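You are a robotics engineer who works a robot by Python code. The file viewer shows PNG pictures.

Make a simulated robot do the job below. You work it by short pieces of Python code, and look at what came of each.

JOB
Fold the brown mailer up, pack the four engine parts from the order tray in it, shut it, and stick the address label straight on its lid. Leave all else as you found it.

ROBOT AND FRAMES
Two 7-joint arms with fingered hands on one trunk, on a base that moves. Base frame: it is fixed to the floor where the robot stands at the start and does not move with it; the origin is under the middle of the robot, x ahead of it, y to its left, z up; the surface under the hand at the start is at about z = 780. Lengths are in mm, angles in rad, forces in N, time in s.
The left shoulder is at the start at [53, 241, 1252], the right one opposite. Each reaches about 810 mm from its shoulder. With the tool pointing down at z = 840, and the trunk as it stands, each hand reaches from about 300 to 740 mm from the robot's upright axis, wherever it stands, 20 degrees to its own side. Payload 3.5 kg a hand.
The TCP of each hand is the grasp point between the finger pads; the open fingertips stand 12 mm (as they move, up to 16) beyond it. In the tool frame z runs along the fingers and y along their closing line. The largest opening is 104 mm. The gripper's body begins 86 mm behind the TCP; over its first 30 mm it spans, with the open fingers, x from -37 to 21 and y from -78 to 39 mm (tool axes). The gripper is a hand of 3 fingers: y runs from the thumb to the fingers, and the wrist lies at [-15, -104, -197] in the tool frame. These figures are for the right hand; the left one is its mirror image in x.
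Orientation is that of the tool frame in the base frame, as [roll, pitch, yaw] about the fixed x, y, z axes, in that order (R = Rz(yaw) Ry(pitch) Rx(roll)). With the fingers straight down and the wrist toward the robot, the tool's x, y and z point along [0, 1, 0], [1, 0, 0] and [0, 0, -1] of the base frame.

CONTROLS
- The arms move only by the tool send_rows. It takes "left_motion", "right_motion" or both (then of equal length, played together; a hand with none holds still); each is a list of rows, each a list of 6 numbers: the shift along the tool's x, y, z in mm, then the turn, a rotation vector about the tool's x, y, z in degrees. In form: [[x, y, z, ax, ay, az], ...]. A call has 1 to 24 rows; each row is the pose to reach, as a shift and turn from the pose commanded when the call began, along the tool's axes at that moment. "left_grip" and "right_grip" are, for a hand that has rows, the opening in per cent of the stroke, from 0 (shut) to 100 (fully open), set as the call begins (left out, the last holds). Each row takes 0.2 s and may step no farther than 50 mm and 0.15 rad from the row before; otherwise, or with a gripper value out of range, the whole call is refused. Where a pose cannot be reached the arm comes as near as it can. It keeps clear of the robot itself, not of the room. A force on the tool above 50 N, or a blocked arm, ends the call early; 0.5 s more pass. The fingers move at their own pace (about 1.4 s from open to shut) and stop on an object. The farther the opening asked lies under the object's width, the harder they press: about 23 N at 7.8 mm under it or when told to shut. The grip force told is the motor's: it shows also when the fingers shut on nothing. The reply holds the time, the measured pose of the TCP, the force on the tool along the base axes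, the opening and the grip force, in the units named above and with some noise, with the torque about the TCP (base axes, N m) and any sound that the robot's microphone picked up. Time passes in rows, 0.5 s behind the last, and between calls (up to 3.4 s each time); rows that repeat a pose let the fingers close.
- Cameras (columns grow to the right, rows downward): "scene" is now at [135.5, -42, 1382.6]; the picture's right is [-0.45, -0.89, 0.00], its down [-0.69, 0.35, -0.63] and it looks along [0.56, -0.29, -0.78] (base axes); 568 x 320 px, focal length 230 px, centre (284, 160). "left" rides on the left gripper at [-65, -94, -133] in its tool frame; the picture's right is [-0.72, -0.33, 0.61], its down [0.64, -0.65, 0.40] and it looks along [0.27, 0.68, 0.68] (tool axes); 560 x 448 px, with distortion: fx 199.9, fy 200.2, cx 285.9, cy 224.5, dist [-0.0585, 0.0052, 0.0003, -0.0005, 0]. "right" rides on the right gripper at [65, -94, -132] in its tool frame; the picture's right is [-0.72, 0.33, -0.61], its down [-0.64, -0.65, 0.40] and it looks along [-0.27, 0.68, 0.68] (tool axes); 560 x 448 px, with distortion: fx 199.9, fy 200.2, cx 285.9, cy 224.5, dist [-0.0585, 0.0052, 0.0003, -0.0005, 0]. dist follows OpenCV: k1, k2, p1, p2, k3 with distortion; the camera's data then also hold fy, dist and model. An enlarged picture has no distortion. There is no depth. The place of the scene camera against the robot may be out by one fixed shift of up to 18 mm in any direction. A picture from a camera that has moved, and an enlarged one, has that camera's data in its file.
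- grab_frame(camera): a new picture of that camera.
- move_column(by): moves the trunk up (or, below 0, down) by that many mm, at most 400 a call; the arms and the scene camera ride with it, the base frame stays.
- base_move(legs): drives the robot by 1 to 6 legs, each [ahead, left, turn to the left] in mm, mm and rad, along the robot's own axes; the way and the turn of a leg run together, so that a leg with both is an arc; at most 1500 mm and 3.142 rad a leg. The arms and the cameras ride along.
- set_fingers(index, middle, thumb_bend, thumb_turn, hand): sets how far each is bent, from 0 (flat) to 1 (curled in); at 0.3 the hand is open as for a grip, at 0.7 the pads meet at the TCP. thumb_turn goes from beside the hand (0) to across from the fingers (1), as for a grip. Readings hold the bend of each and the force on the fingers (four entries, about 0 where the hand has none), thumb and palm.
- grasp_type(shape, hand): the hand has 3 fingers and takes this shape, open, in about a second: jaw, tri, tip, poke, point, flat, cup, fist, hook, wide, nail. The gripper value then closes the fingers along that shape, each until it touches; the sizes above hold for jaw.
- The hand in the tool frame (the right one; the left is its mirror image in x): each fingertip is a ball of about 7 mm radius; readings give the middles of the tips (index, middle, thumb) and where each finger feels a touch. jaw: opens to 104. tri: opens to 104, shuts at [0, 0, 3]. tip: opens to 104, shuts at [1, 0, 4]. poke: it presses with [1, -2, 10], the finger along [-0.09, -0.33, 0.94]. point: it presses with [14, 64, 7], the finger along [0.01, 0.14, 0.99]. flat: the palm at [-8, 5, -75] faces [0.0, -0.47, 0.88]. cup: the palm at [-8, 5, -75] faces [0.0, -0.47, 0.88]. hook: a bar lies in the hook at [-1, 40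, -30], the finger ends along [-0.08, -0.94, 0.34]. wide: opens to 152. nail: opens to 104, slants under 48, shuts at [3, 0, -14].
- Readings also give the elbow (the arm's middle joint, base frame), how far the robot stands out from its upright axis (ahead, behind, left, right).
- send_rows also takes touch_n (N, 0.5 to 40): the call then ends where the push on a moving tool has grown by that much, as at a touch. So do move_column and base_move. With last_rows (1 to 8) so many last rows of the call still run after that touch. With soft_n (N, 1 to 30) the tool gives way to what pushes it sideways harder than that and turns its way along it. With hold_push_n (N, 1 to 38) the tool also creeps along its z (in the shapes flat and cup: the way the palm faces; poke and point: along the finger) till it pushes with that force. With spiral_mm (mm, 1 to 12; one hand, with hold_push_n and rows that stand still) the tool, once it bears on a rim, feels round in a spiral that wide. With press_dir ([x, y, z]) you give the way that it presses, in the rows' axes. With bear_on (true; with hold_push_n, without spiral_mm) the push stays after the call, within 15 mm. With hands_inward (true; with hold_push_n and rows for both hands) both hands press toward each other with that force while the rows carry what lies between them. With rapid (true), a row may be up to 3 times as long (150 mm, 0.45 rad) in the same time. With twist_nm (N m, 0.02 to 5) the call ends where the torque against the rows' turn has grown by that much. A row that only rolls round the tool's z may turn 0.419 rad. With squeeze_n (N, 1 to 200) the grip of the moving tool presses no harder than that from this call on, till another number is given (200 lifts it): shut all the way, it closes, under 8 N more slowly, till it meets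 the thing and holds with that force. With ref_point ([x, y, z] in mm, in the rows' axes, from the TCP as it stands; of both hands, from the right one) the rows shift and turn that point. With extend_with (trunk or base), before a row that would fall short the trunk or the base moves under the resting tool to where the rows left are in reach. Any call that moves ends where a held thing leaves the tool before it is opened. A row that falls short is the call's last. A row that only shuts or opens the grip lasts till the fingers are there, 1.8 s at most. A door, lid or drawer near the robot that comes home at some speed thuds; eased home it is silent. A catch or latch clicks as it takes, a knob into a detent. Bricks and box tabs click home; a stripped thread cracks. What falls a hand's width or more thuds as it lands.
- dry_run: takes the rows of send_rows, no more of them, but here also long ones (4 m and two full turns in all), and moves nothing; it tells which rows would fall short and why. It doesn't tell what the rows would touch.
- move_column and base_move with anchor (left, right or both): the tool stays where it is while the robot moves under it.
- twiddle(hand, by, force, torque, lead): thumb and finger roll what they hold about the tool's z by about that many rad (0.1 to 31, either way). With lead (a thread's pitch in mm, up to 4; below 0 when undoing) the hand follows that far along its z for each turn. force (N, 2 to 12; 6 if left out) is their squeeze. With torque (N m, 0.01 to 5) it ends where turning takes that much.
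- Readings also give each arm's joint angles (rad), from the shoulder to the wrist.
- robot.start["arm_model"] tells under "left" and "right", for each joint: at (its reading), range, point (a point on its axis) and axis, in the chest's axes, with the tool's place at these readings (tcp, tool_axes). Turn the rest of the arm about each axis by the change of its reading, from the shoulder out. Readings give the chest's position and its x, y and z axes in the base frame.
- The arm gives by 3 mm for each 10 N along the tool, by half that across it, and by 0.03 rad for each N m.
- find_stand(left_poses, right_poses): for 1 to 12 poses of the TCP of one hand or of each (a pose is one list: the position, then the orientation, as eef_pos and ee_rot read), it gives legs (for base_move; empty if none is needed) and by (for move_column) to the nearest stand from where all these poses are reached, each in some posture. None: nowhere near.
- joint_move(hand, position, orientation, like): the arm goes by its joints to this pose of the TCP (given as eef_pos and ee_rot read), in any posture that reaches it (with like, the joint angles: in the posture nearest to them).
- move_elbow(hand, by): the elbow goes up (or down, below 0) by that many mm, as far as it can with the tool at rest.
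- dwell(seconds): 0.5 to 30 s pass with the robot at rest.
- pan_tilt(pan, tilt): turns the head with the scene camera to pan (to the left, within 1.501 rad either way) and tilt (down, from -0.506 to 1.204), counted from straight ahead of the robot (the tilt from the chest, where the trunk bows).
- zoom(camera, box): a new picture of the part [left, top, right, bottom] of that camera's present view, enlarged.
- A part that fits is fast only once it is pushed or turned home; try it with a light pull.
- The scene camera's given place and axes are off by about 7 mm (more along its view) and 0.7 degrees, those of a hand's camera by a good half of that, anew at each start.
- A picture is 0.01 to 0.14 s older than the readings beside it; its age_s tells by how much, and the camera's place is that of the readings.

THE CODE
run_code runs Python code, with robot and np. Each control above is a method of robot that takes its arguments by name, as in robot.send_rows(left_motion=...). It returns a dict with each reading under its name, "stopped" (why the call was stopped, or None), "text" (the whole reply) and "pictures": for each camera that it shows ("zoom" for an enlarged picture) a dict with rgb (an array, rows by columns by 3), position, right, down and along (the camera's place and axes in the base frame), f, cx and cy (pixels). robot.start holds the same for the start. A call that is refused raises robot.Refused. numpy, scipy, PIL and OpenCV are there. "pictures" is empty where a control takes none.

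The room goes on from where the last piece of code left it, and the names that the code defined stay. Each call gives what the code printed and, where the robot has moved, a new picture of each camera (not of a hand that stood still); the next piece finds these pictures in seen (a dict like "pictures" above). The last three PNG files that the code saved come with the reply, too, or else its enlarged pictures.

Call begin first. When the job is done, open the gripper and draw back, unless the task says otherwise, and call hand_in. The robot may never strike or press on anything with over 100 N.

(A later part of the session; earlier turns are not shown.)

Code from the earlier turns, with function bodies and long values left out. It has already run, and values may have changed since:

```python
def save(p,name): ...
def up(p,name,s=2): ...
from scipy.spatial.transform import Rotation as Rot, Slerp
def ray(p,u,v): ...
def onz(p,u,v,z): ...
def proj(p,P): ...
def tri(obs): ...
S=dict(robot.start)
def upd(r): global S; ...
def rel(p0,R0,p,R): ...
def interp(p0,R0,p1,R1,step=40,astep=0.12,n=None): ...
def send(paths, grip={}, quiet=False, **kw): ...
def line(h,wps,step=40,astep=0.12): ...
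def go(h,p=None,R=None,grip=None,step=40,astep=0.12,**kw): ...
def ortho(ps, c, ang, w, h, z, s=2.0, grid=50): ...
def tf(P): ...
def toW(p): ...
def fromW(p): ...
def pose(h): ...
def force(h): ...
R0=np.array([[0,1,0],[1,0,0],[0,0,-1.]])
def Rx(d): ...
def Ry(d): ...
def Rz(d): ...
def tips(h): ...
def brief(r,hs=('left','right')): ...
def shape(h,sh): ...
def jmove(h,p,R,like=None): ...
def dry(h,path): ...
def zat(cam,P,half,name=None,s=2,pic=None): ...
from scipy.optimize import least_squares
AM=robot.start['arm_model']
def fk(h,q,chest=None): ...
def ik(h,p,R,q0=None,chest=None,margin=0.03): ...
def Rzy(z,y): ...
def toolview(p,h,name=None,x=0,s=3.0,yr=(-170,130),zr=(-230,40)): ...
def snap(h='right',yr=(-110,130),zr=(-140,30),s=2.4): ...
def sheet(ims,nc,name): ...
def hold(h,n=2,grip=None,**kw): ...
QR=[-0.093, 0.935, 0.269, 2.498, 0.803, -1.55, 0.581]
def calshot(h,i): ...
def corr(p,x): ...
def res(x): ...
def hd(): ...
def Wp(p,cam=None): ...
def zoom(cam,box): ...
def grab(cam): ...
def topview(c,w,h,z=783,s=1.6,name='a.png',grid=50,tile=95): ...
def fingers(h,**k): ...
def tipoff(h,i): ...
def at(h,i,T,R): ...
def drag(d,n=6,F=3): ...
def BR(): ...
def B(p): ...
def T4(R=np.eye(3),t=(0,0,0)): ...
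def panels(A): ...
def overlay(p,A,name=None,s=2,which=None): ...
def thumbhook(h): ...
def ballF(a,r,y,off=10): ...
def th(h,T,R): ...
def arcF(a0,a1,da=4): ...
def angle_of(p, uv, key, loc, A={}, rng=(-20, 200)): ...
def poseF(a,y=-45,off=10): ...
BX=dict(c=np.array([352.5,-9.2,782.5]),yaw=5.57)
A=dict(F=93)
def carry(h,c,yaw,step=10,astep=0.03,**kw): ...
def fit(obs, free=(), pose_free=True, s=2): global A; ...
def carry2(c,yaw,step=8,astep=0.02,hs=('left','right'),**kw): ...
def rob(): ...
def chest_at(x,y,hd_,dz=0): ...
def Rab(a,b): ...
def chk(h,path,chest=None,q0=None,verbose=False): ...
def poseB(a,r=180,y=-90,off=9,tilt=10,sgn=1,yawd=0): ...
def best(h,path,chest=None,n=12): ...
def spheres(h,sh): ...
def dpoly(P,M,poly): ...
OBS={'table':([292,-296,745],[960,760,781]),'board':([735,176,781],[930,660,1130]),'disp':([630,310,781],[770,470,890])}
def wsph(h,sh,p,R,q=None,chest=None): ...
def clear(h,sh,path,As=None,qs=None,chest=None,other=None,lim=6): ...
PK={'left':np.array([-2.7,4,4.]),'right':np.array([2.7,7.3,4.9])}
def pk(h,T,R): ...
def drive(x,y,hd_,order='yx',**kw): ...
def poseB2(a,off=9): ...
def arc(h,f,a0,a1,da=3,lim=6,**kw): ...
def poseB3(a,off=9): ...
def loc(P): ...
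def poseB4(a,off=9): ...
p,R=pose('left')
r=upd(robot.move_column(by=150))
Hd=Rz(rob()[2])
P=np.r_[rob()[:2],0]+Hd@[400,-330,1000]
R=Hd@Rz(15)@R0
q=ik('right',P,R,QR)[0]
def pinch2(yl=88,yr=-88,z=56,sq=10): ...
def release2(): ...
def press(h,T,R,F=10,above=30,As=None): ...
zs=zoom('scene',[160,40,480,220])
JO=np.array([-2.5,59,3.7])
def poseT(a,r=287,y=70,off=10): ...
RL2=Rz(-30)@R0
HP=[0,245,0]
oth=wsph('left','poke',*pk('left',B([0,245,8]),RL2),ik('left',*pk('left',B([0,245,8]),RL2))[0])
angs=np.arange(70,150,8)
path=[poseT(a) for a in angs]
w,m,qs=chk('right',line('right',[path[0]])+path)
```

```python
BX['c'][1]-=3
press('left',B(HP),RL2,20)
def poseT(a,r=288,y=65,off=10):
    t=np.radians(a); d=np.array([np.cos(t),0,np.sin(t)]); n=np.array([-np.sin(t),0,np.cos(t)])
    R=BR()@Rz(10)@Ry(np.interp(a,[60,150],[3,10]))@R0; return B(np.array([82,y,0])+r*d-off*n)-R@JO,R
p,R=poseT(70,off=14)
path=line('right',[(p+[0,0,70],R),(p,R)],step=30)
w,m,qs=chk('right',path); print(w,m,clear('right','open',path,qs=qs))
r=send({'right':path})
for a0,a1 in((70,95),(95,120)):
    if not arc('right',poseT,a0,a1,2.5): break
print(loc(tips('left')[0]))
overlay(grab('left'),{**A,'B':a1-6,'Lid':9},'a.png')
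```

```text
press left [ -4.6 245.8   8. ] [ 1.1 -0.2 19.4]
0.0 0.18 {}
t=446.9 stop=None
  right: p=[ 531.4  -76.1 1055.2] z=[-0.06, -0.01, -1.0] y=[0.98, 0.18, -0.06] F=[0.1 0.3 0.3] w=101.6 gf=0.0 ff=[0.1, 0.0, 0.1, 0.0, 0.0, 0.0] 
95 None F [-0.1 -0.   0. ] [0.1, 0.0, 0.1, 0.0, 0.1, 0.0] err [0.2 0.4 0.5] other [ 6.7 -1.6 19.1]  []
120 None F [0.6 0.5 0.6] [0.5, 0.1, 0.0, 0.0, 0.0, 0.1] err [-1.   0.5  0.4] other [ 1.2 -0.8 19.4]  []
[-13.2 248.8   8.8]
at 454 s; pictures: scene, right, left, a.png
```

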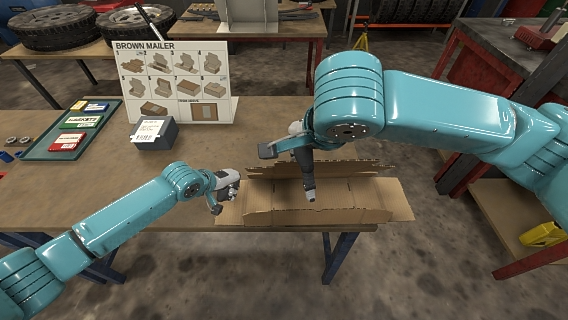

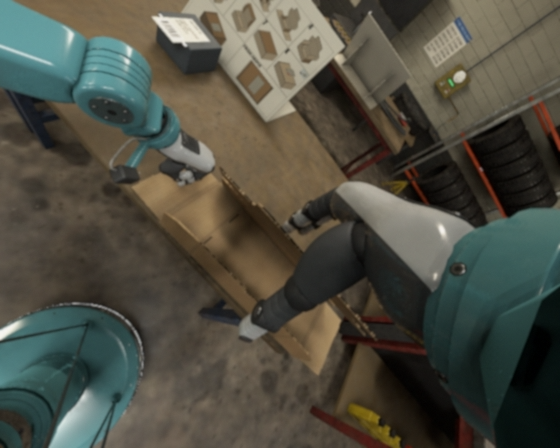

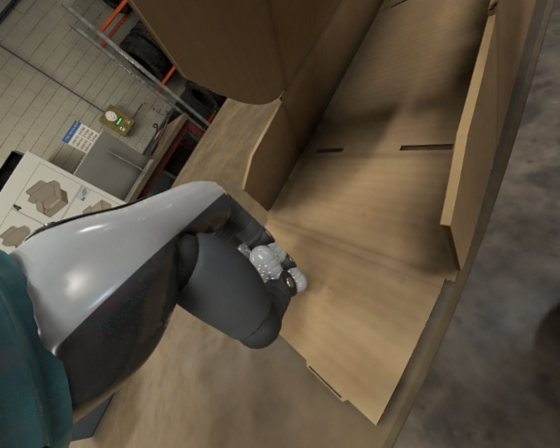

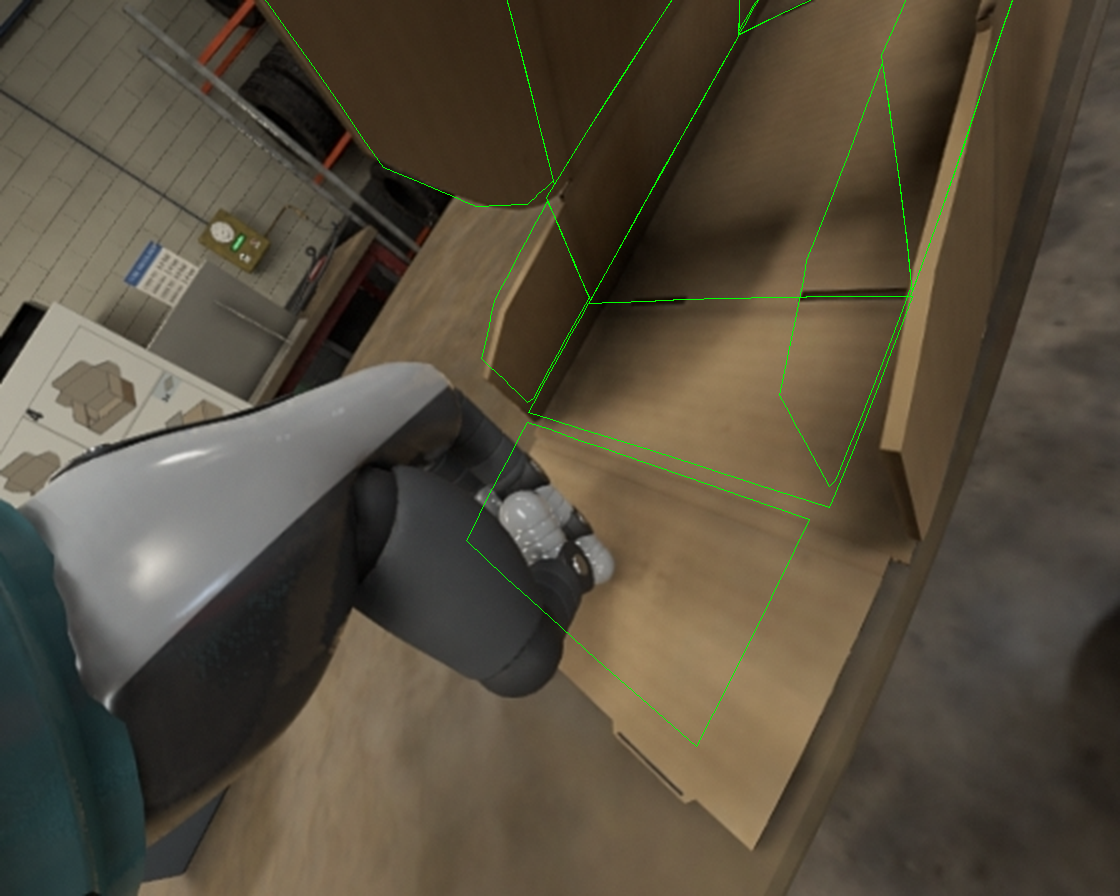

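```python
zl=grab('left'); A.update(B=112,Lid=8)
fit([(zl,'base',(59.5,119.5),(634,303)),(zl,'base',(26.5,119.5),(686,301)),(zl,'base',(-26.5,119.5),(802,296)),(zl,'IL',(-76,76.6),(753,848)),(zl,'SL',(-82.5,79.3),(907,560)),(zl,'BL',(60,77),(486,377)),(zl,'B',(77.5,123),(560,198)),(zl,'DL',(70,68.5),(378,160))],['B','Lid'])
t=loc(tips('right')[0]); print(t,np.degrees(np.arctan2(t[2],t[0]-82))+2,np.hypot(t[0]-82,t[2]))
overlay(zoom('scene',[160,110,480,290]),A,'a.png')
```

```text
fit [ 375.5 -124.7  782.5] 0.69 {'B': 110.9, 'Lid': 11.3} res [ 3.   2.   2.6  2.1  1.1  3.   1.5 -4.8 -0.5 -0.5  1.9  0.5 -1.1  2.  -0.5  2. ]
[-47.3  63.6 253.8] 119.00676069378945 284.84018321273595
at 454 s; pictures: a.png
```

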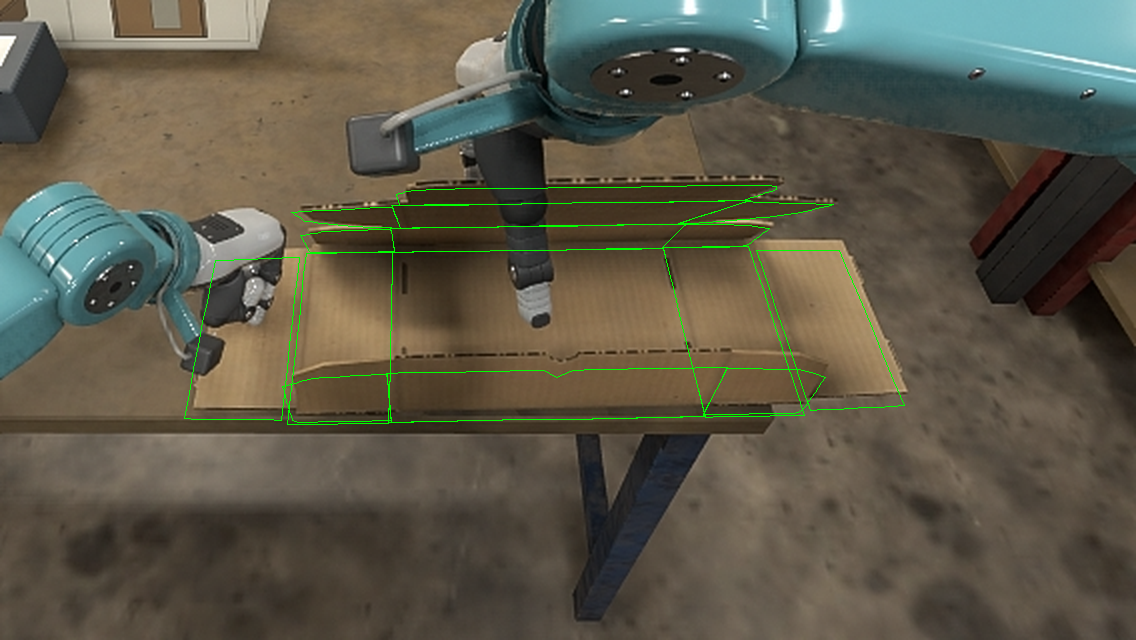

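```python
BX=dict(c=np.array([388.,-131,782.5]),yaw=0.3)
for a0,a1 in((118,130),(130,137),(137,110),(110,86)):
    if not arc('right',poseT,a0,a1,2.5): break
p,R=pose('right'); send({'right':line('right',[(p+[12,0,10],R),(p+[12,0,60],R),([330,-400,1150],Rz(15)@R0)],step=30)})
zs=zoom('scene',[160,50,500,241]); A.update(B=88,Lid=4); overlay(zs,A,'a.png'); zr=grab('right'); overlay(zr,A,'b.png')
```

```text
130 None F [ 0.1  0.9 -0.2] [0.7, 0.1, 0.0, 0.0, 0.0, 0.0] err [ 0.4 -0.3  1.4] other [ 1.8 -0.6 19.4]  []
137 None F [-0.2  0.6  1.5] [0.6, 0.1, 0.0, 0.1, 0.0, 0.0] err [-0.1 -1.  -1.9] other [ 0.9 -0.6 19.5]  []
110 None F [0.1 1.4 0.4] [0.1, 0.0, 0.1, 0.0, 0.0, 0.0] err [-1.   0.7  2.9] other [ 1.3  0.2 20. ]  []
86 None F [ 0.4 -0.2 -0.2] [0.0, 0.0, 0.1, 0.0, 0.0, 0.1] err [ 1.7  0.7 -2.6] other [ 1.8  0.  19.5]  []
t=466.7 stop=None
  right: p=[ 329.  -401.1 1150.5] z=[-0.0, 0.01, -1.0] y=[0.97, 0.26, 0.0] F=[ 0.5 -0.   0. ] w=100.8 gf=0.0 ff=[0.0, 0.0, 0.0, 0.0, 0.1, 0.0]
at 467 s; pictures: scene, right, a.png, b.png
```

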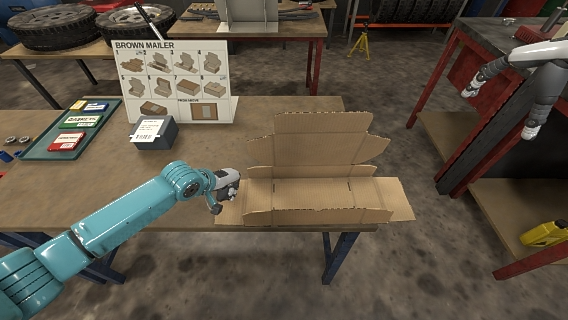

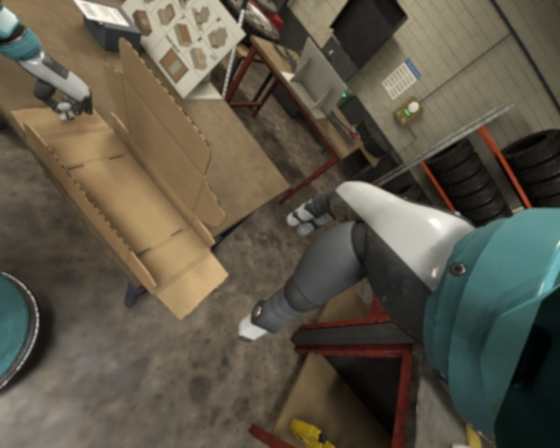

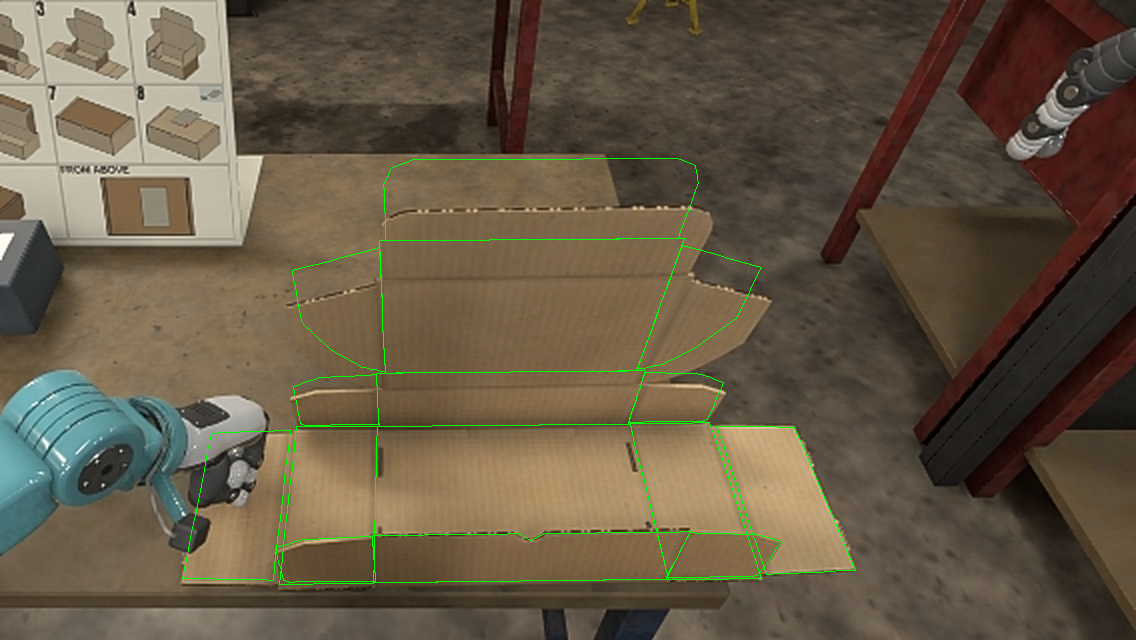

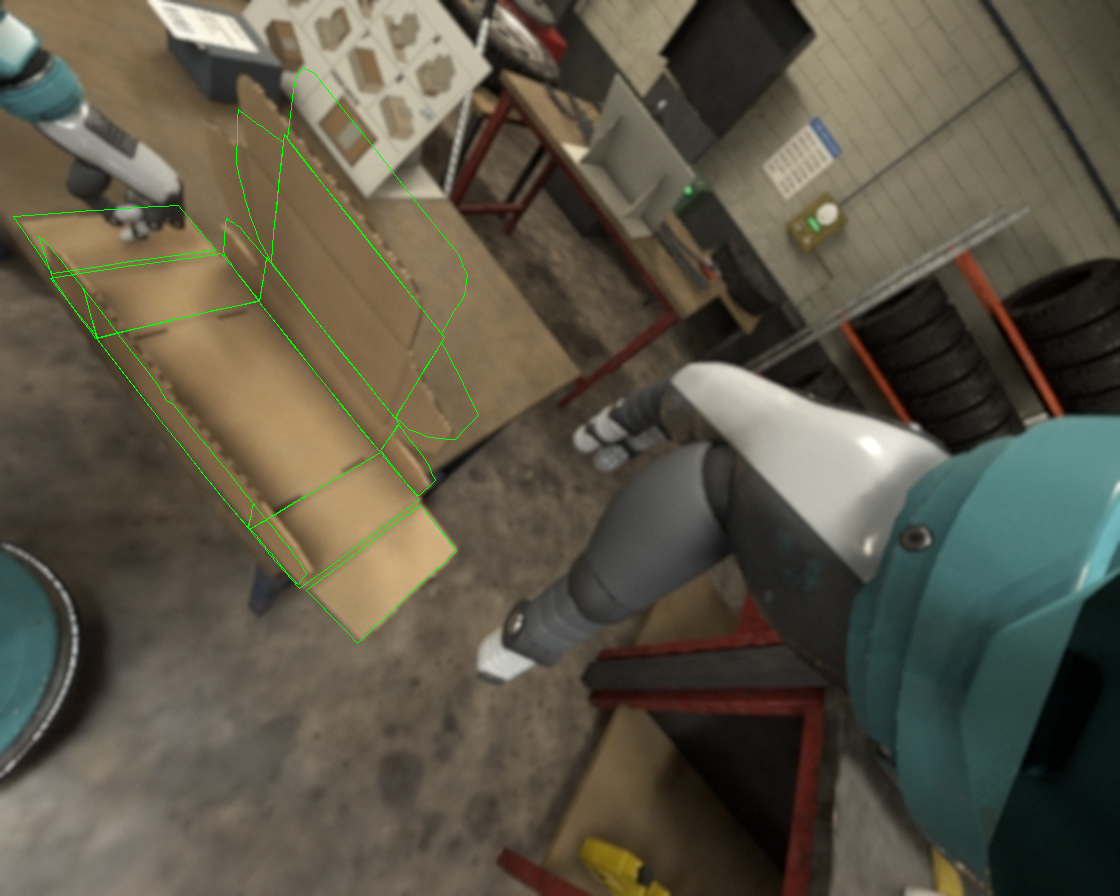

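```python
fit([(zs,'IL',(-76,76.6),(182,582)),(zs,'IR',(76,-76.6),(796,426)),(zs,'IR',(-76,-76.6),(855,571)),(zs,'base',(59.5,119.5),(381,448)),(zs,'base',(26.5,119.5),(380,476)),(zs,'base',(59.5,-119.5),(629,443)),(zs,'base',(26.5,-119.5),(636,471)),(zs,'Lid',(159,115),(378,280)),(zs,'Lid',(159,-115),(693,274)),(zs,'BR',(60,-77),(726,393)),(zs,'BL',(60,77),(290,398)),(zs,'F',(-77,-123),(689,530)),(zs,'T',(72,0),(550,209))],['B','Lid','F','T'])
JT=tipoff('right',2); print(JT)
def poseTb(a,r=280,y=40,off=11):
    t=np.radians(a); d=np.array([np.cos(t),0,np.sin(t)]); n=np.array([-np.sin(t),0,np.cos(t)])
    R=BR()@Rz(10)@Ry(-15)@R0; return B(np.array([82,y,0])+r*d+off*n)-R@JT,R
p,R=poseTb(106,off=14)
path=line('right',[(p+[0,0,70],R),(p,R)],step=30)
w,m,qs=chk('right',path+[poseTb(a) for a in range(100,55,-10)]); c=clear('right','open',path,qs=qs); print(w,m,c)
assert not c and w<3
r=send({'right':path},quiet=True)
for a0,a1 in((106,85),(85,75),(75,65),(65,104)):
    if not arc('right',poseTb,a0,a1,2.5): break
p,R=pose('right'); send({'right':line('right',[(p+[-5,0,70],R),([330,-400,1150],Rz(15)@R0)],step=30)},quiet=True)
zs=zoom('scene',[160,50,500,241]); overlay(zs,A,'a.png')
```

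```text
fit [ 386.4 -130.3  782.5] 0.63 {'B': 98.4, 'Lid': 1.6, 'F': 93.7, 'T': 0.8} res [-0.1 -0.1 -2.5  1.4 -0.3 -0.7  0.2 -0.8  0.8  0.1 -0.8  0.5 -0.7  1.2 -0.5 -1.1  1.4  0.6 -0.3 -0.4  1.2  0.6  0.2 -0.1  1.7 -0.2]
[  0.3 -59.3   2.4]
18.2 0.16 {}
Traceback (most recent call last):
  File "code54", line 10, in <module>
    assert not c and w<3
           ^^^^^^^^^^^^^
AssertionError
at 467 s; pictures: none, as the robot has not moved
```

```python
def poseTb(a,r=225,y=30,off=9):
    t=np.radians(a); d=np.array([np.cos(t),0,np.sin(t)]); n=np.array([-np.sin(t),0,np.cos(t)])
    R=BR()@Rz(10)@Ry(np.interp(a,[60,105],[-25,-45]))@R0; return B(np.array([82,y,0])+r*d+off*n)-R@JO,R
p,R=poseTb(104,off=14)
path=line('right',[(p+[-50,-150,60],R),(p,R)],step=30)
angs=list(range(100,55,-10))
w,m,qs=chk('right',path+[poseTb(a) for a in angs]); c=clear('right','open',path,qs=qs); print(w,m,c,clear('right','open',[poseTb(a) for a in angs],[{**A,'B':a,'Lid':0} for a in angs]))
assert not c and w<3
r=send({'right':path},quiet=True)
for a0,a1 in((104,85),(85,75),(75,65),(65,104)):
    if not arc('right',poseTb,a0,a1,2.5): break
p,R=pose('right'); send({'right':line('right',[(p+[-30,-250,40],R)],step=30)},quiet=True)
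zs=zoom('scene',[160,50,500,241]); overlay(zs,A,'a.png')
```

```text
14.6 0.03 {} {'idxtip/Lid': (2.6, 4), 'mid/Lid': (2.8, 0), 'midtip/Lid': (-0.5, 1), 'mid/T': (3.8, 0), 'midtip/T': (5.4, 4)}
Traceback (most recent call last):
  File "code55", line 9, in <module>
    assert not c and w<3
           ^^^^^^^^^^^^^
AssertionError
at 467 s; pictures: none, as the robot has not moved
```

```python
print(S['right_joint angles'])
for t0,t1,yw in((-25,-45,10),(-20,-30,20),(-15,-25,25)):
    def poseTb(a,r=225,y=10,off=9):
        t=np.radians(a); d=np.array([np.cos(t),0,np.sin(t)]); n=np.array([-np.sin(t),0,np.cos(t)])
        R=BR()@Rz(yw)@Ry(np.interp(a,[60,105],[t0,t1]))@R0; return B(np.array([82,y,0])+r*d+off*n)-R@JO,R
    p,R=poseTb(104,off=16)
    path=line('right',[(p+[-30,-150,60],R),(p,R)],step=30)
    w,m,qs=chk('right',path+[poseTb(a) for a in angs]); c=clear('right','open',path,qs=qs); print(w,m,c,clear('right','open',[poseTb(a) for a in angs],[{**A,'B':a,'Lid':0} for a in angs])); print(np.round(qs[[len(path)-1,-1]],2).tolist())
```

```text
[1.45, 1.408, -1.009, 2.0, 1.489, -1.29, 0.332]
0.0 0.04 {} {'idxtip/Lid': (2.6, 4), 'mid/Lid': (2.8, 0), 'midtip/Lid': (-0.5, 1), 'mid/T': (3.8, 0), 'midtip/T': (5.4, 4)}
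[[0.79, 0.72, -1.5, 2.14, -0.69, -1.23, 1.6], [1.19, 0.5, -1.42, 1.53, 0.16, -0.88, 1.26]]
0.0 0.09 {} {'idxtip/Lid': (3.9, 4), 'mid/Lid': (-0.5, 0), 'midtip/Lid': (-1.8, 2), 'mid/T': (0.6, 0), 'midtip/T': (4.2, 4)}
[[0.92, 0.86, -1.4, 2.25, -0.15, -1.03, 1.33], [1.28, 0.56, -1.45, 1.48, 0.49, -0.69, 0.96]]
0.0 0.14 {} {'idxtip/Lid': (4.4, 4), 'mid/Lid': (-1.9, 0), 'midtip/Lid': (-2.5, 1), 'mid/T': (-1.5, 0), 'midtip/T': (3.6, 4)}
[[0.95, 0.9, -1.32, 2.24, 0.1, -0.94, 1.15], [1.3, 0.55, -1.41, 1.41, 0.78, -0.69, 0.64]]
at 467 s; pictures: none, as the robot has not moved
```

```python
t0,t1,yw=-20,-30,20
p,R=poseTb(106,off=16)
path=line('right',[(p+[-30,-150,60],R),(p,R)],step=30)
r=send({'right':path},quiet=True)
for a0,a1 in((104,85),(85,75),(75,65),(65,106)):
    if not arc('right',poseTb,a0,a1,2.5): break
p,R=pose('right'); send({'right':line('right',[(p+[-20,-250,40],R)],step=30)},quiet=True)
zs=zoom('scene',[160,50,500,241]); overlay(zs,A,'a.png')
```

```text
85 None F [ 0.1  0.1 -0.2] [0.1, 0.0, 0.0, 0.1, 0.0, 0.0] err [0.3 2.  1.3] other [-1.3  1.2 21.4]  []
75 None F [-0.6 -0.4 -1.2] [0.0, 0.2, 0.1, 0.1, 0.0, 0.0] err [ 0.3 -1.   0.4] other [-0.5  0.4 20.5]  []
65 None F [-0.5  0.2  1.2] [0.0, 0.4, 0.0, 0.0, 0.1, 0.0] err [ 1.3 -2.4 -0.8] other [-0.5  0.8 20.4]  []
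106 None F [ 0.1 -0.2 -0.2] [0.1, 0.0, 0.0, 0.1, 0.0, 0.0] err [-2.4  1.8 -0. ] other [-0.6 -0.3 20.9]  []
at 483 s; pictures: scene, right, a.png
```

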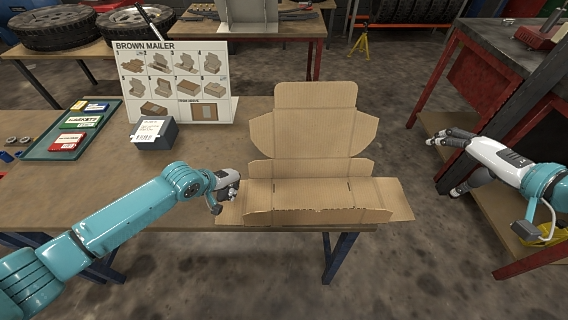

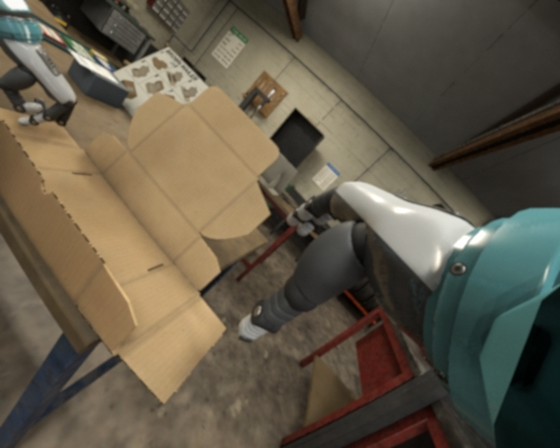

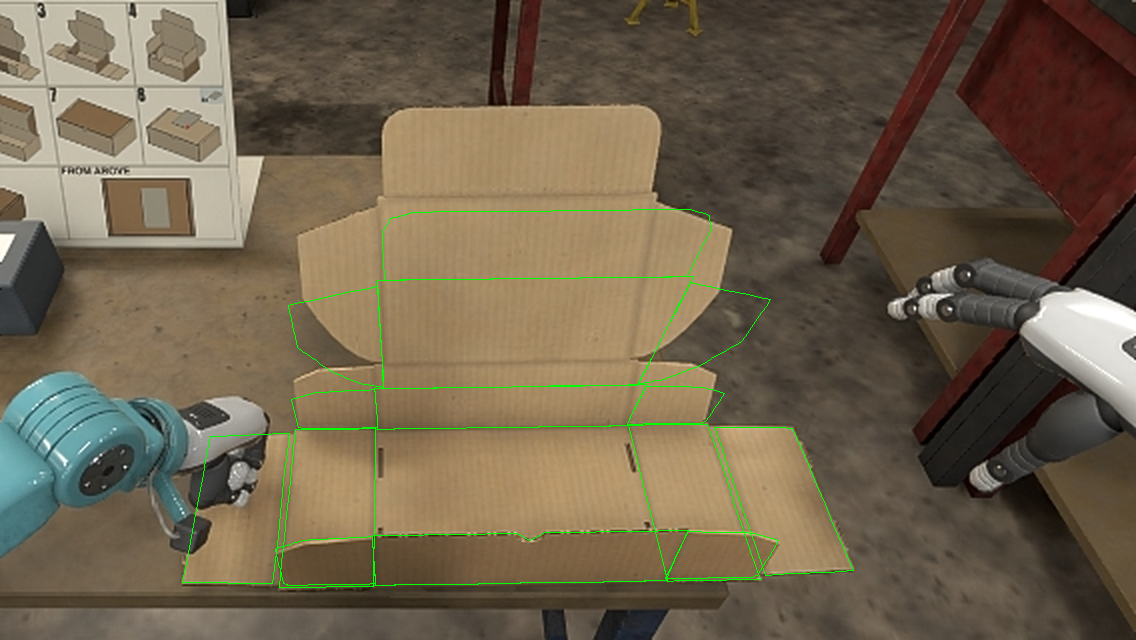

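```python
fit([(zs,'IL',(-76,76.6),(182,582)),(zs,'IR',(76,-76.6),(794,426)),(zs,'IR',(-76,-76.6),(854,571)),(zs,'base',(59.5,119.5),(381,448)),(zs,'base',(26.5,119.5),(380,476)),(zs,'base',(59.5,-119.5),(628,443)),(zs,'base',(26.5,-119.5),(635,471)),(zs,'Lid',(159,115),(378,197)),(zs,'Lid',(159,-115),(657,192)),(zs,'BR',(60,-77),(717,374)),(zs,'BL',(60,77),(294,380)),(zs,'F',(-77,-123),(689,530)),(zs,'T',(72,0),(520,104))],['B','Lid','F','T'])
PT={'right':np.array([13.1,59.7,1.7]),'left':np.array([-13.1,59.7,1.7])}
def earpt(n,a,r=58,u=47,off=8.5,Ax=None):
    s=1 if n[1]=='L' else -1; M=panels({**(Ax or A),n:a})[n][0]
    return (M@[u*(1 if n[0]=='B' else -1),s*r,-off,1])[:3]
def mincl(h,sh,p,R,Ps,skip=('idxtip',),other=None,soft={}):
    n,P,r=wsph(h,sh,p,R); keep=np.array([x not in skip for x in n])
    d=np.full(len(P),1e9)
    for k,(M,poly) in Ps.items(): d=np.minimum(d,dpoly(P,M,poly)-r-0.8)
    for k,(lo,hi) in OBS.items(): d=np.minimum(d,np.linalg.norm(np.maximum(np.maximum(np.array(lo)-P,P-np.array(hi)),0),axis=1)-r)
    if other is not None: d=np.minimum(d,(np.linalg.norm(P[:,None]-other[1][None],axis=2)-other[2][None]).min(1)-r-10)
    tipc=P[n.index(skip[0])]; need=np.clip((np.linalg.norm(P-tipc,axis=1)-14)*0.25,-2,12)
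    return (d-need)[keep].min()
def search(h,sh,off,pts,states,yaws,tilts,rolls,other=None,top=6,chest=None,skip=('idxtip',)):
    Ps=[panels(a) for a in states]; out=[]
    for yw in yaws:
        for tl in tilts:
            for ro in rolls:
                R=BR()@Rz(yw)@Rx(ro)@Ry(tl)@R0; m=9e9
                for T,P in zip(pts,Ps):
                    m=min(m,mincl(h,sh,T-R@off,R,P,skip,other))
                    if m<-6: break
                if m>-6: out.append((m,yw,tl,ro,R))
    out.sort(key=lambda x:-x[0]); res=[]
    for m,yw,tl,ro,R in out[:40]:
        path=[(T-R@off,R) for T in pts]
        w,mg,qs=chk(h,line(h,path[:1],step=120,astep=0.4)+path[1::2]+path[-1:],chest)
        if w<2: res.append((round(m,1),yw,tl,ro,mg))
        if len(res)>=top: break
    return len(out),res
HR=Rz(-30)@R0; HT=B([-5,45,11])
oth=wsph('left','shut',HT,HR,ik('left',HT,HR)[0]); print(clear('left','shut',[(HT,HR)],{**A,'B':92},lim=15))
angs=[0,20,45,70,90,115,135]
for n in('FR','BR'):
    Ax={**A,'FR':90 if n=='BR' else 0}
    print(n,search('right','point',PT['right'],[earpt(n,a) for a in angs],[{**Ax,n:a} for a in angs],range(0,111,15),range(-30,31,15),range(-45,46,15),oth))
```

```text
fit [ 387.1 -130.7  782.5] 0.71 {'B': 75.1, 'Lid': -3.9, 'F': 93.4, 'T': -19.6} res [ 1.2  0.  -1.8  1.4 -0.9 -1.3  0.5 -0.5  1.2  0.4 -0.4  0.6 -0.3  1.2  1.3 -0.6 -0.2  1.1 -0.1 -0.   0.3  0.1 -0.4  0.1 -0.2 -0.2]
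{'idx/base': (3.0, 0), 'idxtip/base': (-0.8, 0), 'mid/base': (5.5, 0), 'midtip/base': (-0.8, 0), 'thb/base': (4.5, 0), 'thbtip/base': (-0.8, 0), 'idx/table': (5.2, 0), 'idxtip/table': (1.5, 0), 'mid/table': (7.8, 0), 'midtip/table': (1.5, 0), 'thb/table': (6.8, 0), 'thbtip/table': (1.5, 0)}
FR (48, [(np.float64(3.4), 105, -15, -30, np.float64(0.52)), (np.float64(3.0), 75, -30, 0, np.float64(0.19)), (np.float64(2.6), 90, -15, -15, np.float64(0.58)), (np.float64(2.4), 75, -15, 0, np.float64(0.63)), (np.float64(0.9), 75, -30, -15, np.float64(0.65)), (np.float64(0.6), 105, 0, -15, np.float64(0.58))])
BR (26, [(np.float64(-4.4), 0, 30, 15, np.float64(0.54))])
at 483 s; pictures: none, as the robot has not moved
```

```python
A.update(T=0,Lid=-2,B=76)
for st in((-10,-280,10),(0,-330,20)):
    ch=chest_at(*st); q,e,ea=ik('left',HT,HR,None,ch); print(st,np.round(q,2).tolist(),e); oth=wsph('left','shut',HT,HR,q,ch)
    for n in('FR','BR'):
        Ax={**A,'FR':90 if n=='BR' else 0}
        print(n,search('right','point',PT['right'],[earpt(n,a,r=62) for a in angs],[{**Ax,n:a} for a in angs],range(45,121,15),range(-45,16,15),range(-45,46,15),oth,chest=ch,top=4))
```

```text
(-10, -280, 10) [0.48, 0.66, -0.96, 1.83, 0.53, -0.89, 0.26] 0.0023568290259447073
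FR (76, [])
BR (34, [(np.float64(-0.7), 60, -15, 45, np.float64(0.05)), (np.float64(-1.6), 75, -45, 45, np.float64(0.11)), (np.float64(-2.0), 75, -30, 30, np.float64(0.09)), (np.float64(-3.9), 60, -15, 30, np.float64(0.03))])
(0, -330, 20) [0.61, 0.59, -1.04, 1.68, 0.74, -0.84, 0.02] 0.0009418337891914417
FR (76, [])
BR (34, [])
at 483 s; pictures: none, as the robot has not moved
```

```python
def safe(h,sh,path,As=None,other=True,lim=2,ign=(),osh=None,**kw):
    w,m,qs=chk(h,path); o='left' if h=='right' else 'right'
    oth=wsph(o,osh or CUR[o],*pose(o),S[o+'_joint angles']) if other else None
    c={k:v for k,v in clear(h,sh,path,As,qs=qs,other=oth,lim=lim).items() if not any(i in k for i in ign)}
    if c or w>3: print('UNSAFE',h,w,m,c,len(path)); raise Exception('unsafe path')
    r=send({h:path},quiet=True,**kw)
    if 'out of reach' in r['text'] or (r['stopped'] and 'touch_n' not in kw): brief(r,[h]); raise Exception('move failed')
    return r
CUR={'left':'poke','right':'open'}
def hpress(h,T,R,F=15,above=100):
    T=np.array(T,float)
    safe(h,'shut',line(h,[(T+[0,0,above],R)],step=30))
    safe(h,'shut',line(h,[(T+[0,0,15],R)],step=20),lim=1)
    r=hold(h,8,hold_push_n=F,bear_on=True); print('hold',h,loc(pose(h)[0]),force(h),S[h+'_finger forces'])
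p,R=pose('left'); go('left',p+[0,0,20],R,step=8,quiet=True); go('left',p+[0,0,120],R,step=30,quiet=True)
shape('left','jaw'); hold('left',1,0,squeeze_n=10); CUR['left']='shut'
hpress('left',B([-5,45,0]),HR,16,above=110)
shape('right','point'); CUR['right']='point'; PT['right']=tipoff('right',0); print(S['right_fingertips'])
RE=BR()@Rz(78)@Ry(-15)@R0
def pE(n,R,h,r=62):
    return lambda a,off=8.5:(earpt(n,a,r=r,off=off)-R@PT[h],R)
f=pE('FR',RE,'right'); p,R=f(0,16)
safe('right','point',line('right',[(p+[0,-30,90],R),(p,R)],step=25))
for a0,a1 in((0,30),(30,60),(60,90)):
    if not arc('right',f,a0,a1,4): break
overlay(zoom('scene',[220,130,460,265]),{**A,'FR':a1},'a.png')
```

```text
hold left [-6.5 46.  10.8] [-4.3  4.3 15. ] [0.0, 0.1, 0.0, 0.1, 22.4, 0.1]
[[13.5, 65.7, -2.1], [-9.9, -6.1, -55.4], [17.7, 33.1, -26.9]]
30 None F [-3.2 -2.2  0.5] [3.9, 0.1, 0.0, 0.0, 0.0, 0.0] err [-1.2 -3.   2.2] other [-1.   2.7 15.1]  []
60 None F [-6.3 -6.9  3.9] [9.4, 0.0, 0.1, 0.1, 0.0, 0.1] err [-0.3 -0.9 -0.1] other [ 7.3  5.7 15.7]  []
at 510 s; pictures: scene, right, left, a.png
```

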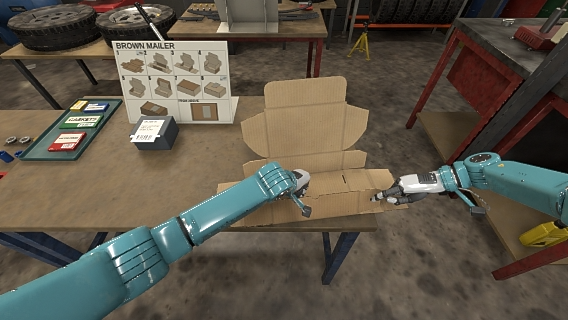

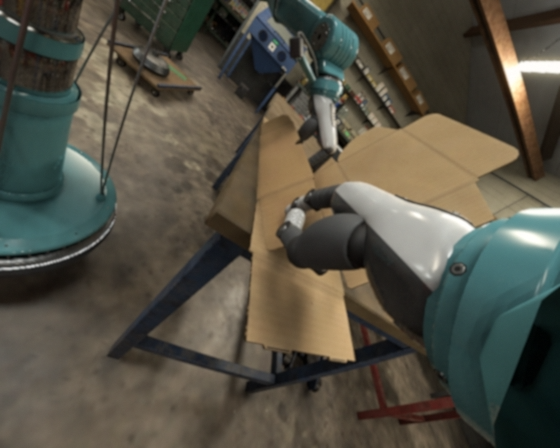

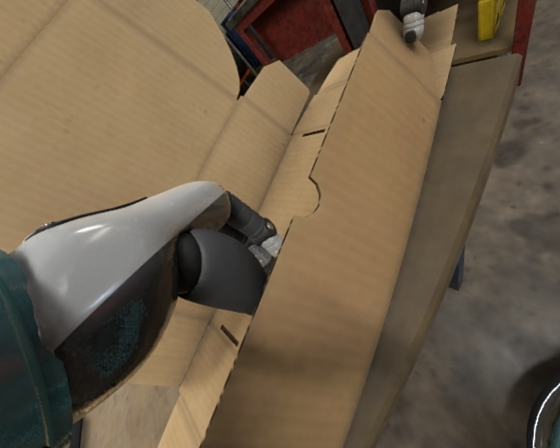

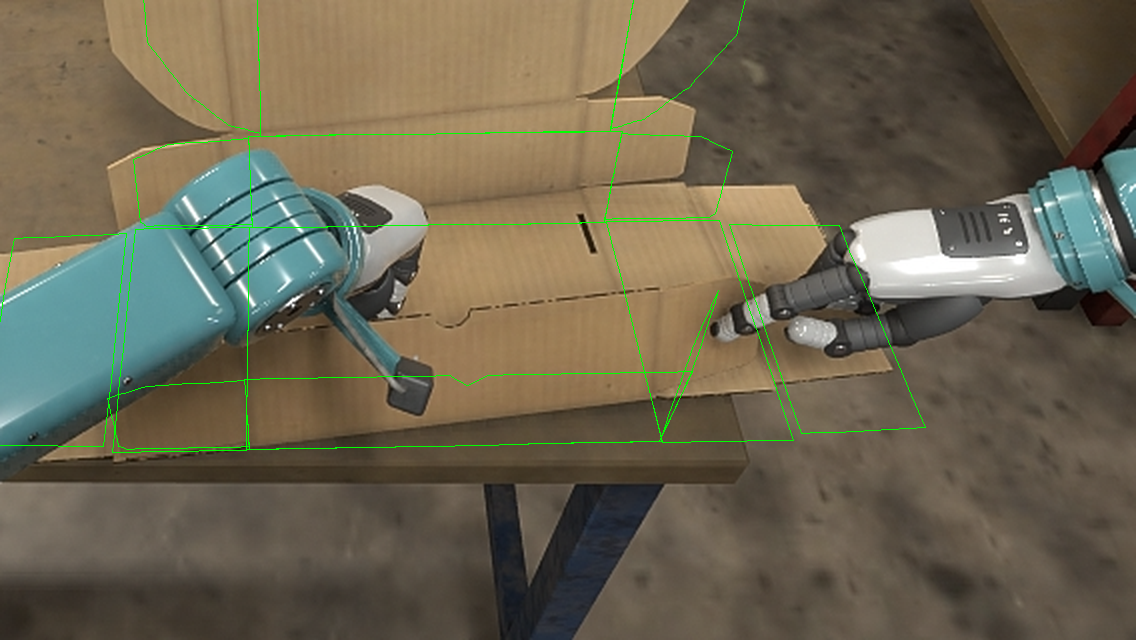

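```python
p,R=pose('right')
send({'right':line('right',[(p+[-30,-15,5],R),(p+[-55,-45,10],R),(p+[-55,-100,120],R)],step=10)})
p,R=pose('left'); go('left',p+[0,0,20],R,step=8,quiet=True); go('left',p+[0,0,130],R,step=30,quiet=True); go('left',[330,150,960],R,quiet=True)
zs=zoom('scene',[180,70,480,239]); overlay(zs,A,'a.png')
```

```text
t=515.1 stop=None
  right: p=[ 304.7 -452.7  926.3] z=[0.05, 0.25, -0.97] y=[0.2, 0.95, 0.26] F=[-0.4  0.2 -0.2] w=96.0 gf=0.0 ff=[0.1, 0.0, 0.0, 0.0, 0.0, 0.2]
at 520 s; pictures: scene, right, left, a.png
```

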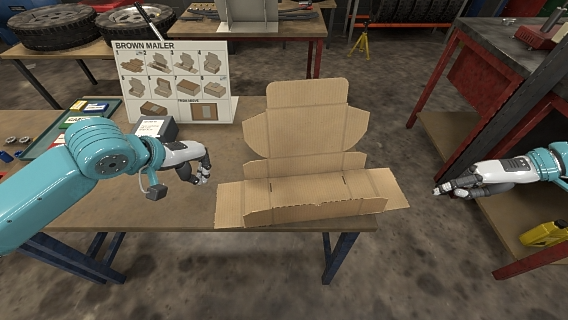

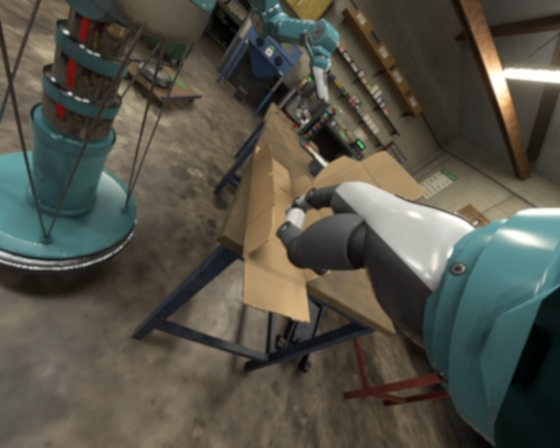

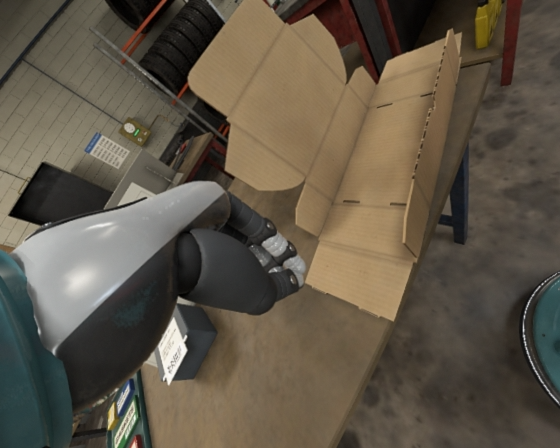

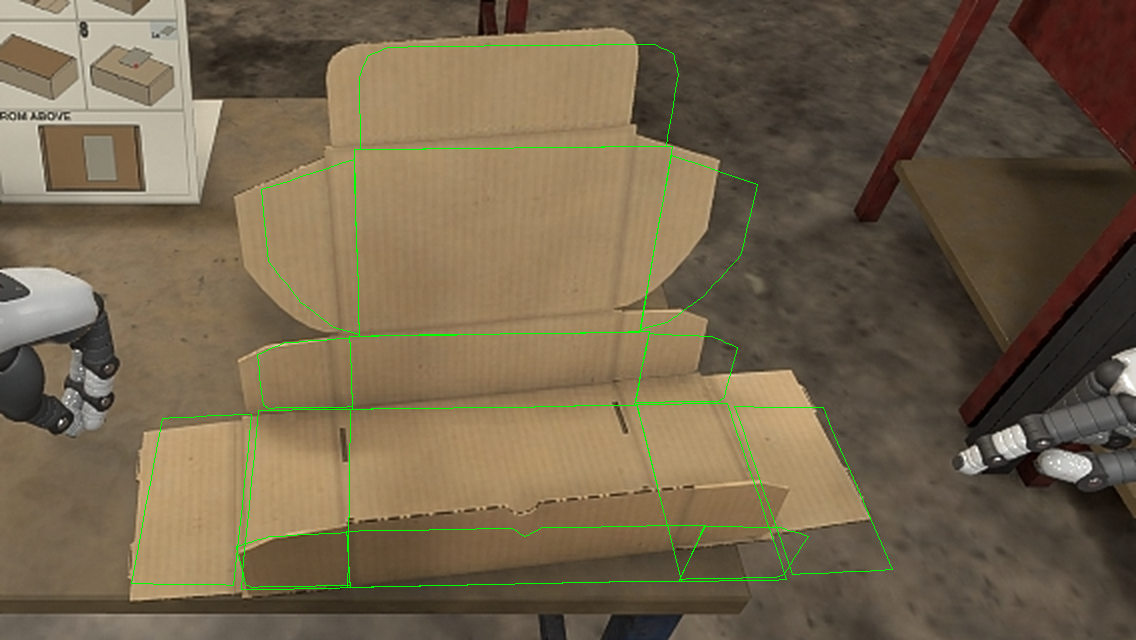

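```python
fit([(zs,'IL',(-76,76.6),(131,600)),(zs,'IL',(76,76.6),(144,433)),(zs,'IR',(76,-76.6),(792,370)),(zs,'IR',(-76,-76.6),(870,519)),(zs,'base',(59.5,119.5),(343,429)),(zs,'base',(26.5,119.5),(345,461)),(zs,'base',(59.5,-119.5),(615,402)),(zs,'base',(26.5,-119.5),(626,433)),(zs,'Lid',(159,115),(326,147)),(zs,'Lid',(159,-115),(636,124)),(zs,'BR',(60,-77),(707,320)),(zs,'BL',(60,77),(238,361)),(zs,'F',(-77,-123),(693,486)),(zs,'F',(-77,123),(349,521)),(zs,'FR',(-60,-77),(787,488))],['B','Lid','F','FR'])
HR=BR()@Rz(-35)@R0; HL=[5,30,0]; HT=B([5,30,11]); oth=wsph('left','shut',HT,HR,ik('left',HT,HR)[0])
Ax={**A,'F':75}
print(search('right','point',PT['right'],[earpt('FR',a,r=60,u=24,Ax=Ax) for a in angs],[{**Ax,'FR':a} for a in angs],range(45,121,15),range(-45,16,15),range(-45,46,15),oth,top=6))
def wallin(a,y=-90,r=62,off=8.5):
    t=np.radians(a); return B(np.array([-82,y,0])+r*np.array([-np.cos(t),0,np.sin(t)])+off*np.array([np.sin(t),0,np.cos(t)]))
print(search('right','point',PT['right'],[wallin(a) for a in(96,80,62)],[{**A,'F':a} for a in(96,80,62)],range(30,121,15),range(-15,16,15),range(-45,46,15),oth,top=6))
```

```text
fit [ 401.3 -123.7  782.5] 6.3 {'B': 76.9, 'Lid': -4.3, 'F': 97.1, 'FR': 1.7} res [-0.   0.4  0.8 -1.2 -1.9  0.6 -0.1  0.5 -0.4 -0.3  0.6  0.2  0.1  0.4  0.1  0.4 -0.2 -0.1 -0.7  0.9  0.6 -0.6  0.3  0.1  0.3 -0.4 -0.7  0.4  1.3 -0.8]
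(33, [(np.float64(1.0), 75, -15, -15, np.float64(0.86)), (np.float64(0.6), 90, -15, -30, np.float64(0.6)), (np.float64(-0.6), 75, -30, -30, np.float64(0.16)), (np.float64(-1.0), 90, -15, -45, np.float64(0.79)), (np.float64(-1.5), 60, -15, 15, np.float64(0.55)), (np.float64(-1.5), 60, -15, 0, np.float64(0.85))])
(30, [(np.float64(4.1), 105, 15, 15, np.float64(0.52)), (np.float64(2.3), 120, 15, 0, np.float64(0.65)), (np.float64(0.0), 105, 15, 0, np.float64(0.63)), (np.float64(-0.6), 120, 0, -15, np.float64(0.77)), (np.float64(-1.3), 90, 15, 15, np.float64(0.61)), (np.float64(-1.8), 120, 15, -15, np.float64(0.7))])
at 520 s; pictures: none, as the robot has not moved
```

```python
hpress('left',B(HL),HR,16,above=110)
shape('right','jaw'); hold('right',1,100); CUR['right']='open'
RW=BR()@Rz(12)@Ry(10)@R0
fW=lambda a,off=8.5:(wallin(a,y=-95,r=63,off=off)-RW@JO,RW)
p,R=fW(98,16)
safe('right','open',line('right',[(p+[0,-20,70],R),(p,R)],step=25))
for a0,a1 in((98,80),(80,66)):
    if not arc('right',fW,a0,a1,3): break
p,R=pose('right'); send({'right':line('right',[(p+[8,0,8],R),(p+[8,-10,70],R),(p+[8,-150,90],R)],step=20)},quiet=True)
zs=zoom('scene',[220,130,460,265]); overlay(zs,{**A,'F':75},'a.png')
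```

```text
hold left [ 6.3 28.2 10.8] [-4.2  3.2 14. ] [0.1, 0.0, 0.1, 0.0, 21.3, 0.0]
UNSAFE right 92.9 0.03 {'idx/F': (1.0, 12)} 13
Traceback (most recent call last):
  File "code63", line 7, in <module>
    safe('right','open',line('right',[(p+[0,-20,70],R),(p,R)],step=25))
    ~~~~^^^^^^^^^^^^^^^^^^^^^^^^^^^^^^^^^^^^^^^^^^^^^^^^^^^^^^^^^^^^^^^
  File "code60", line 6, in safe
    if c or w>3: print('UNSAFE',h,w,m,c,len(path)); raise Exception('unsafe path')
                                                    ^^^^^^^^^^^^^^^^^^^^^^^^^^^^^^
Exception: unsafe path
at 527 s; pictures: scene, left
```

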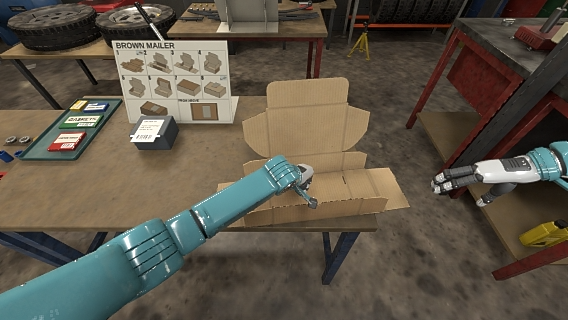

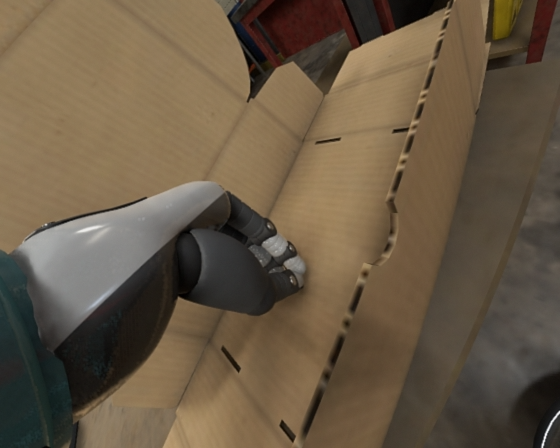

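```python
print(S['right_joint angles'])
path=line('right',[(p+[0,-20,70],R),(p,R)],step=25)
print(dry('right',path))
w,m,qs=chk('right',path,verbose=True)
```

```text
[1.286, 1.246, -1.648, 1.159, -0.522, 1.23, 1.265]
every row is in reach
right fingertips at the last pose, as now bent (base frame): [[346.0, -535.0, 843.0], [346.0, -552.0, 841.0], [229.0, -543.0, 864.0]]
[1.31, 1.31, -1.67, 1.34, -0.58, 1.05, 1.43] 0.0 0.0 [  25.1 -555.3 1216.2]
[1.34, 1.35, -1.69, 1.5, -0.67, 0.89, 1.62] 0.0 0.0 [  15.  -559.2 1221.9]
[1.37, 1.37, -1.73, 1.64, -0.81, 0.75, 1.86] 0.0 0.0 [   9.3 -561.3 1226.2]
[1.42, 1.38, -1.77, 1.76, -1.01, 0.64, 2.16] 0.0 0.0 [   8.4 -561.9 1229.4]
[1.47, 1.37, -1.82, 1.86, -1.28, 0.57, 2.53] 0.0 0.0 [  12.2 -561.  1231.5]
[1.49, 1.34, -1.83, 1.95, -1.59, 0.56, 2.95] 0.0 0.0 [  20.5 -558.5 1231.5]
[2.05, 1.15, -2.54, 1.92, -1.37, 0.34, 2.97] 7.5 5.2 [  62.8 -540.6 1286.3]
[2.04, 1.07, -2.54, 1.88, -1.24, 0.34, 2.97] 15.2 10.8 [  82.2 -529.3 1291.3]
[2.02, 0.99, -2.54, 1.83, -1.11, 0.34, 2.97] 22.6 16.1 [ 102.6 -515.4 1295.4]
[1.99, 0.91, -2.54, 1.78, -0.97, 0.35, 2.97] 29.5 21.1 [ 122.6 -499.5 1297.9]
[1.92, 0.86, -2.54, 1.75, -0.96, 0.28, 2.97] 29.0 20.9 [ 134.5 -490.8 1286.1]
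[1.85, 0.82, -2.54, 1.71, -0.95, 0.22, 2.97] 28.4 20.6 [ 145.9 -481.1 1273.1]
[1.78, 0.77, -2.54, 1.67, -0.93, 0.16, 2.97] 27.8 20.2 [ 156.4 -470.4 1259. ]
at 529 s; pictures: scene
```

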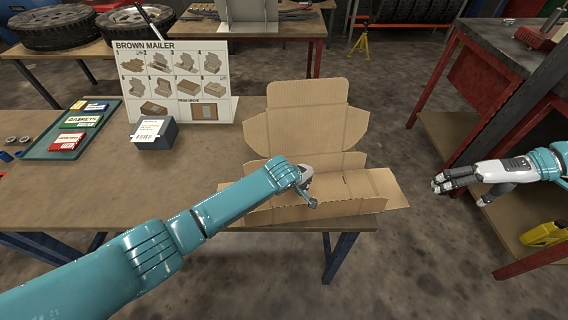

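```python
def ik(h,p,R,q0=None,chest=None,margin=0.03):
    q0=np.array(S[h+'_joint angles'] if q0 is None else q0,float)
    rg=np.array(AM[h]['range']); lo,hi=rg[:,0]+margin,rg[:,1]-margin; mid=rg.mean(1); half=(rg[:,1]-rg[:,0])/2
    qs=np.clip(q0,lo+1e-4,hi-1e-4)
    def f(q):
        pp,RR,_=fk(h,q,chest)
        return np.r_[(pp-p)/100,Rot.from_matrix(RR@R.T).as_rotvec()*2,0.006*(q-q0),0.02*((q-mid)/half)**3]
    s=least_squares(f,qs,bounds=(lo,hi),max_nfev=40)
    return s.x,np.linalg.norm(s.fun[:3])*100,np.degrees(np.linalg.norm(s.fun[3:6])/2)
def reach(h,path):
    idx=np.unique(np.linspace(0,len(path)-1,min(len(path),24)).round().astype(int))
    t=dry(h,[path[i] for i in idx]); ok='every row is in reach' in t
    if not ok: print('DRY',t[:500])
    return ok
def safe(h,sh,path,As=None,other=True,lim=2,ign=(),osh=None,**kw):
    w,m,qs=chk(h,path); o='left' if h=='right' else 'right'
    oth=wsph(o,osh or CUR[o],*pose(o),S[o+'_joint angles']) if other else None
    c={k:v for k,v in clear(h,sh,path,As,qs=qs,other=oth,lim=lim).items() if not any(i in k for i in ign)}
    if c or ((w>3 or m<0.1) and not reach(h,path)): print('UNSAFE',h,w,m,c,len(path)); raise Exception('unsafe path')
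    r=send({h:path},quiet=True,**kw)
    if 'out of reach' in r['text'] or (r['stopped'] and 'touch_n' not in kw): brief(r,[h]); raise Exception('move failed')
    return r
p,R=fW(98,19)
safe('right','open',line('right',[(p+[0,-20,70],R),(p,R)],step=25))
for a0,a1 in((98,80),(80,66)):
    if not arc('right',fW,a0,a1,3): break
p,R=pose('right'); send({'right':line('right',[(p+[8,0,8],R),(p+[8,-10,70],R),(p+[8,-150,90],R)],step=20)},quiet=True)
zs=zoom('scene',[220,130,460,265]); overlay(zs,{**A,'F':75},'a.png')
```

```text
80 None F [ 1.  -0.7 -0.5] [0.0, 0.0, 0.0, 0.0, 0.1, 0.0] err [30.8  1.3 -5.3] other [-3.5  3.3 14.6] REACH []
at 542 s; pictures: scene, right, a.png
```

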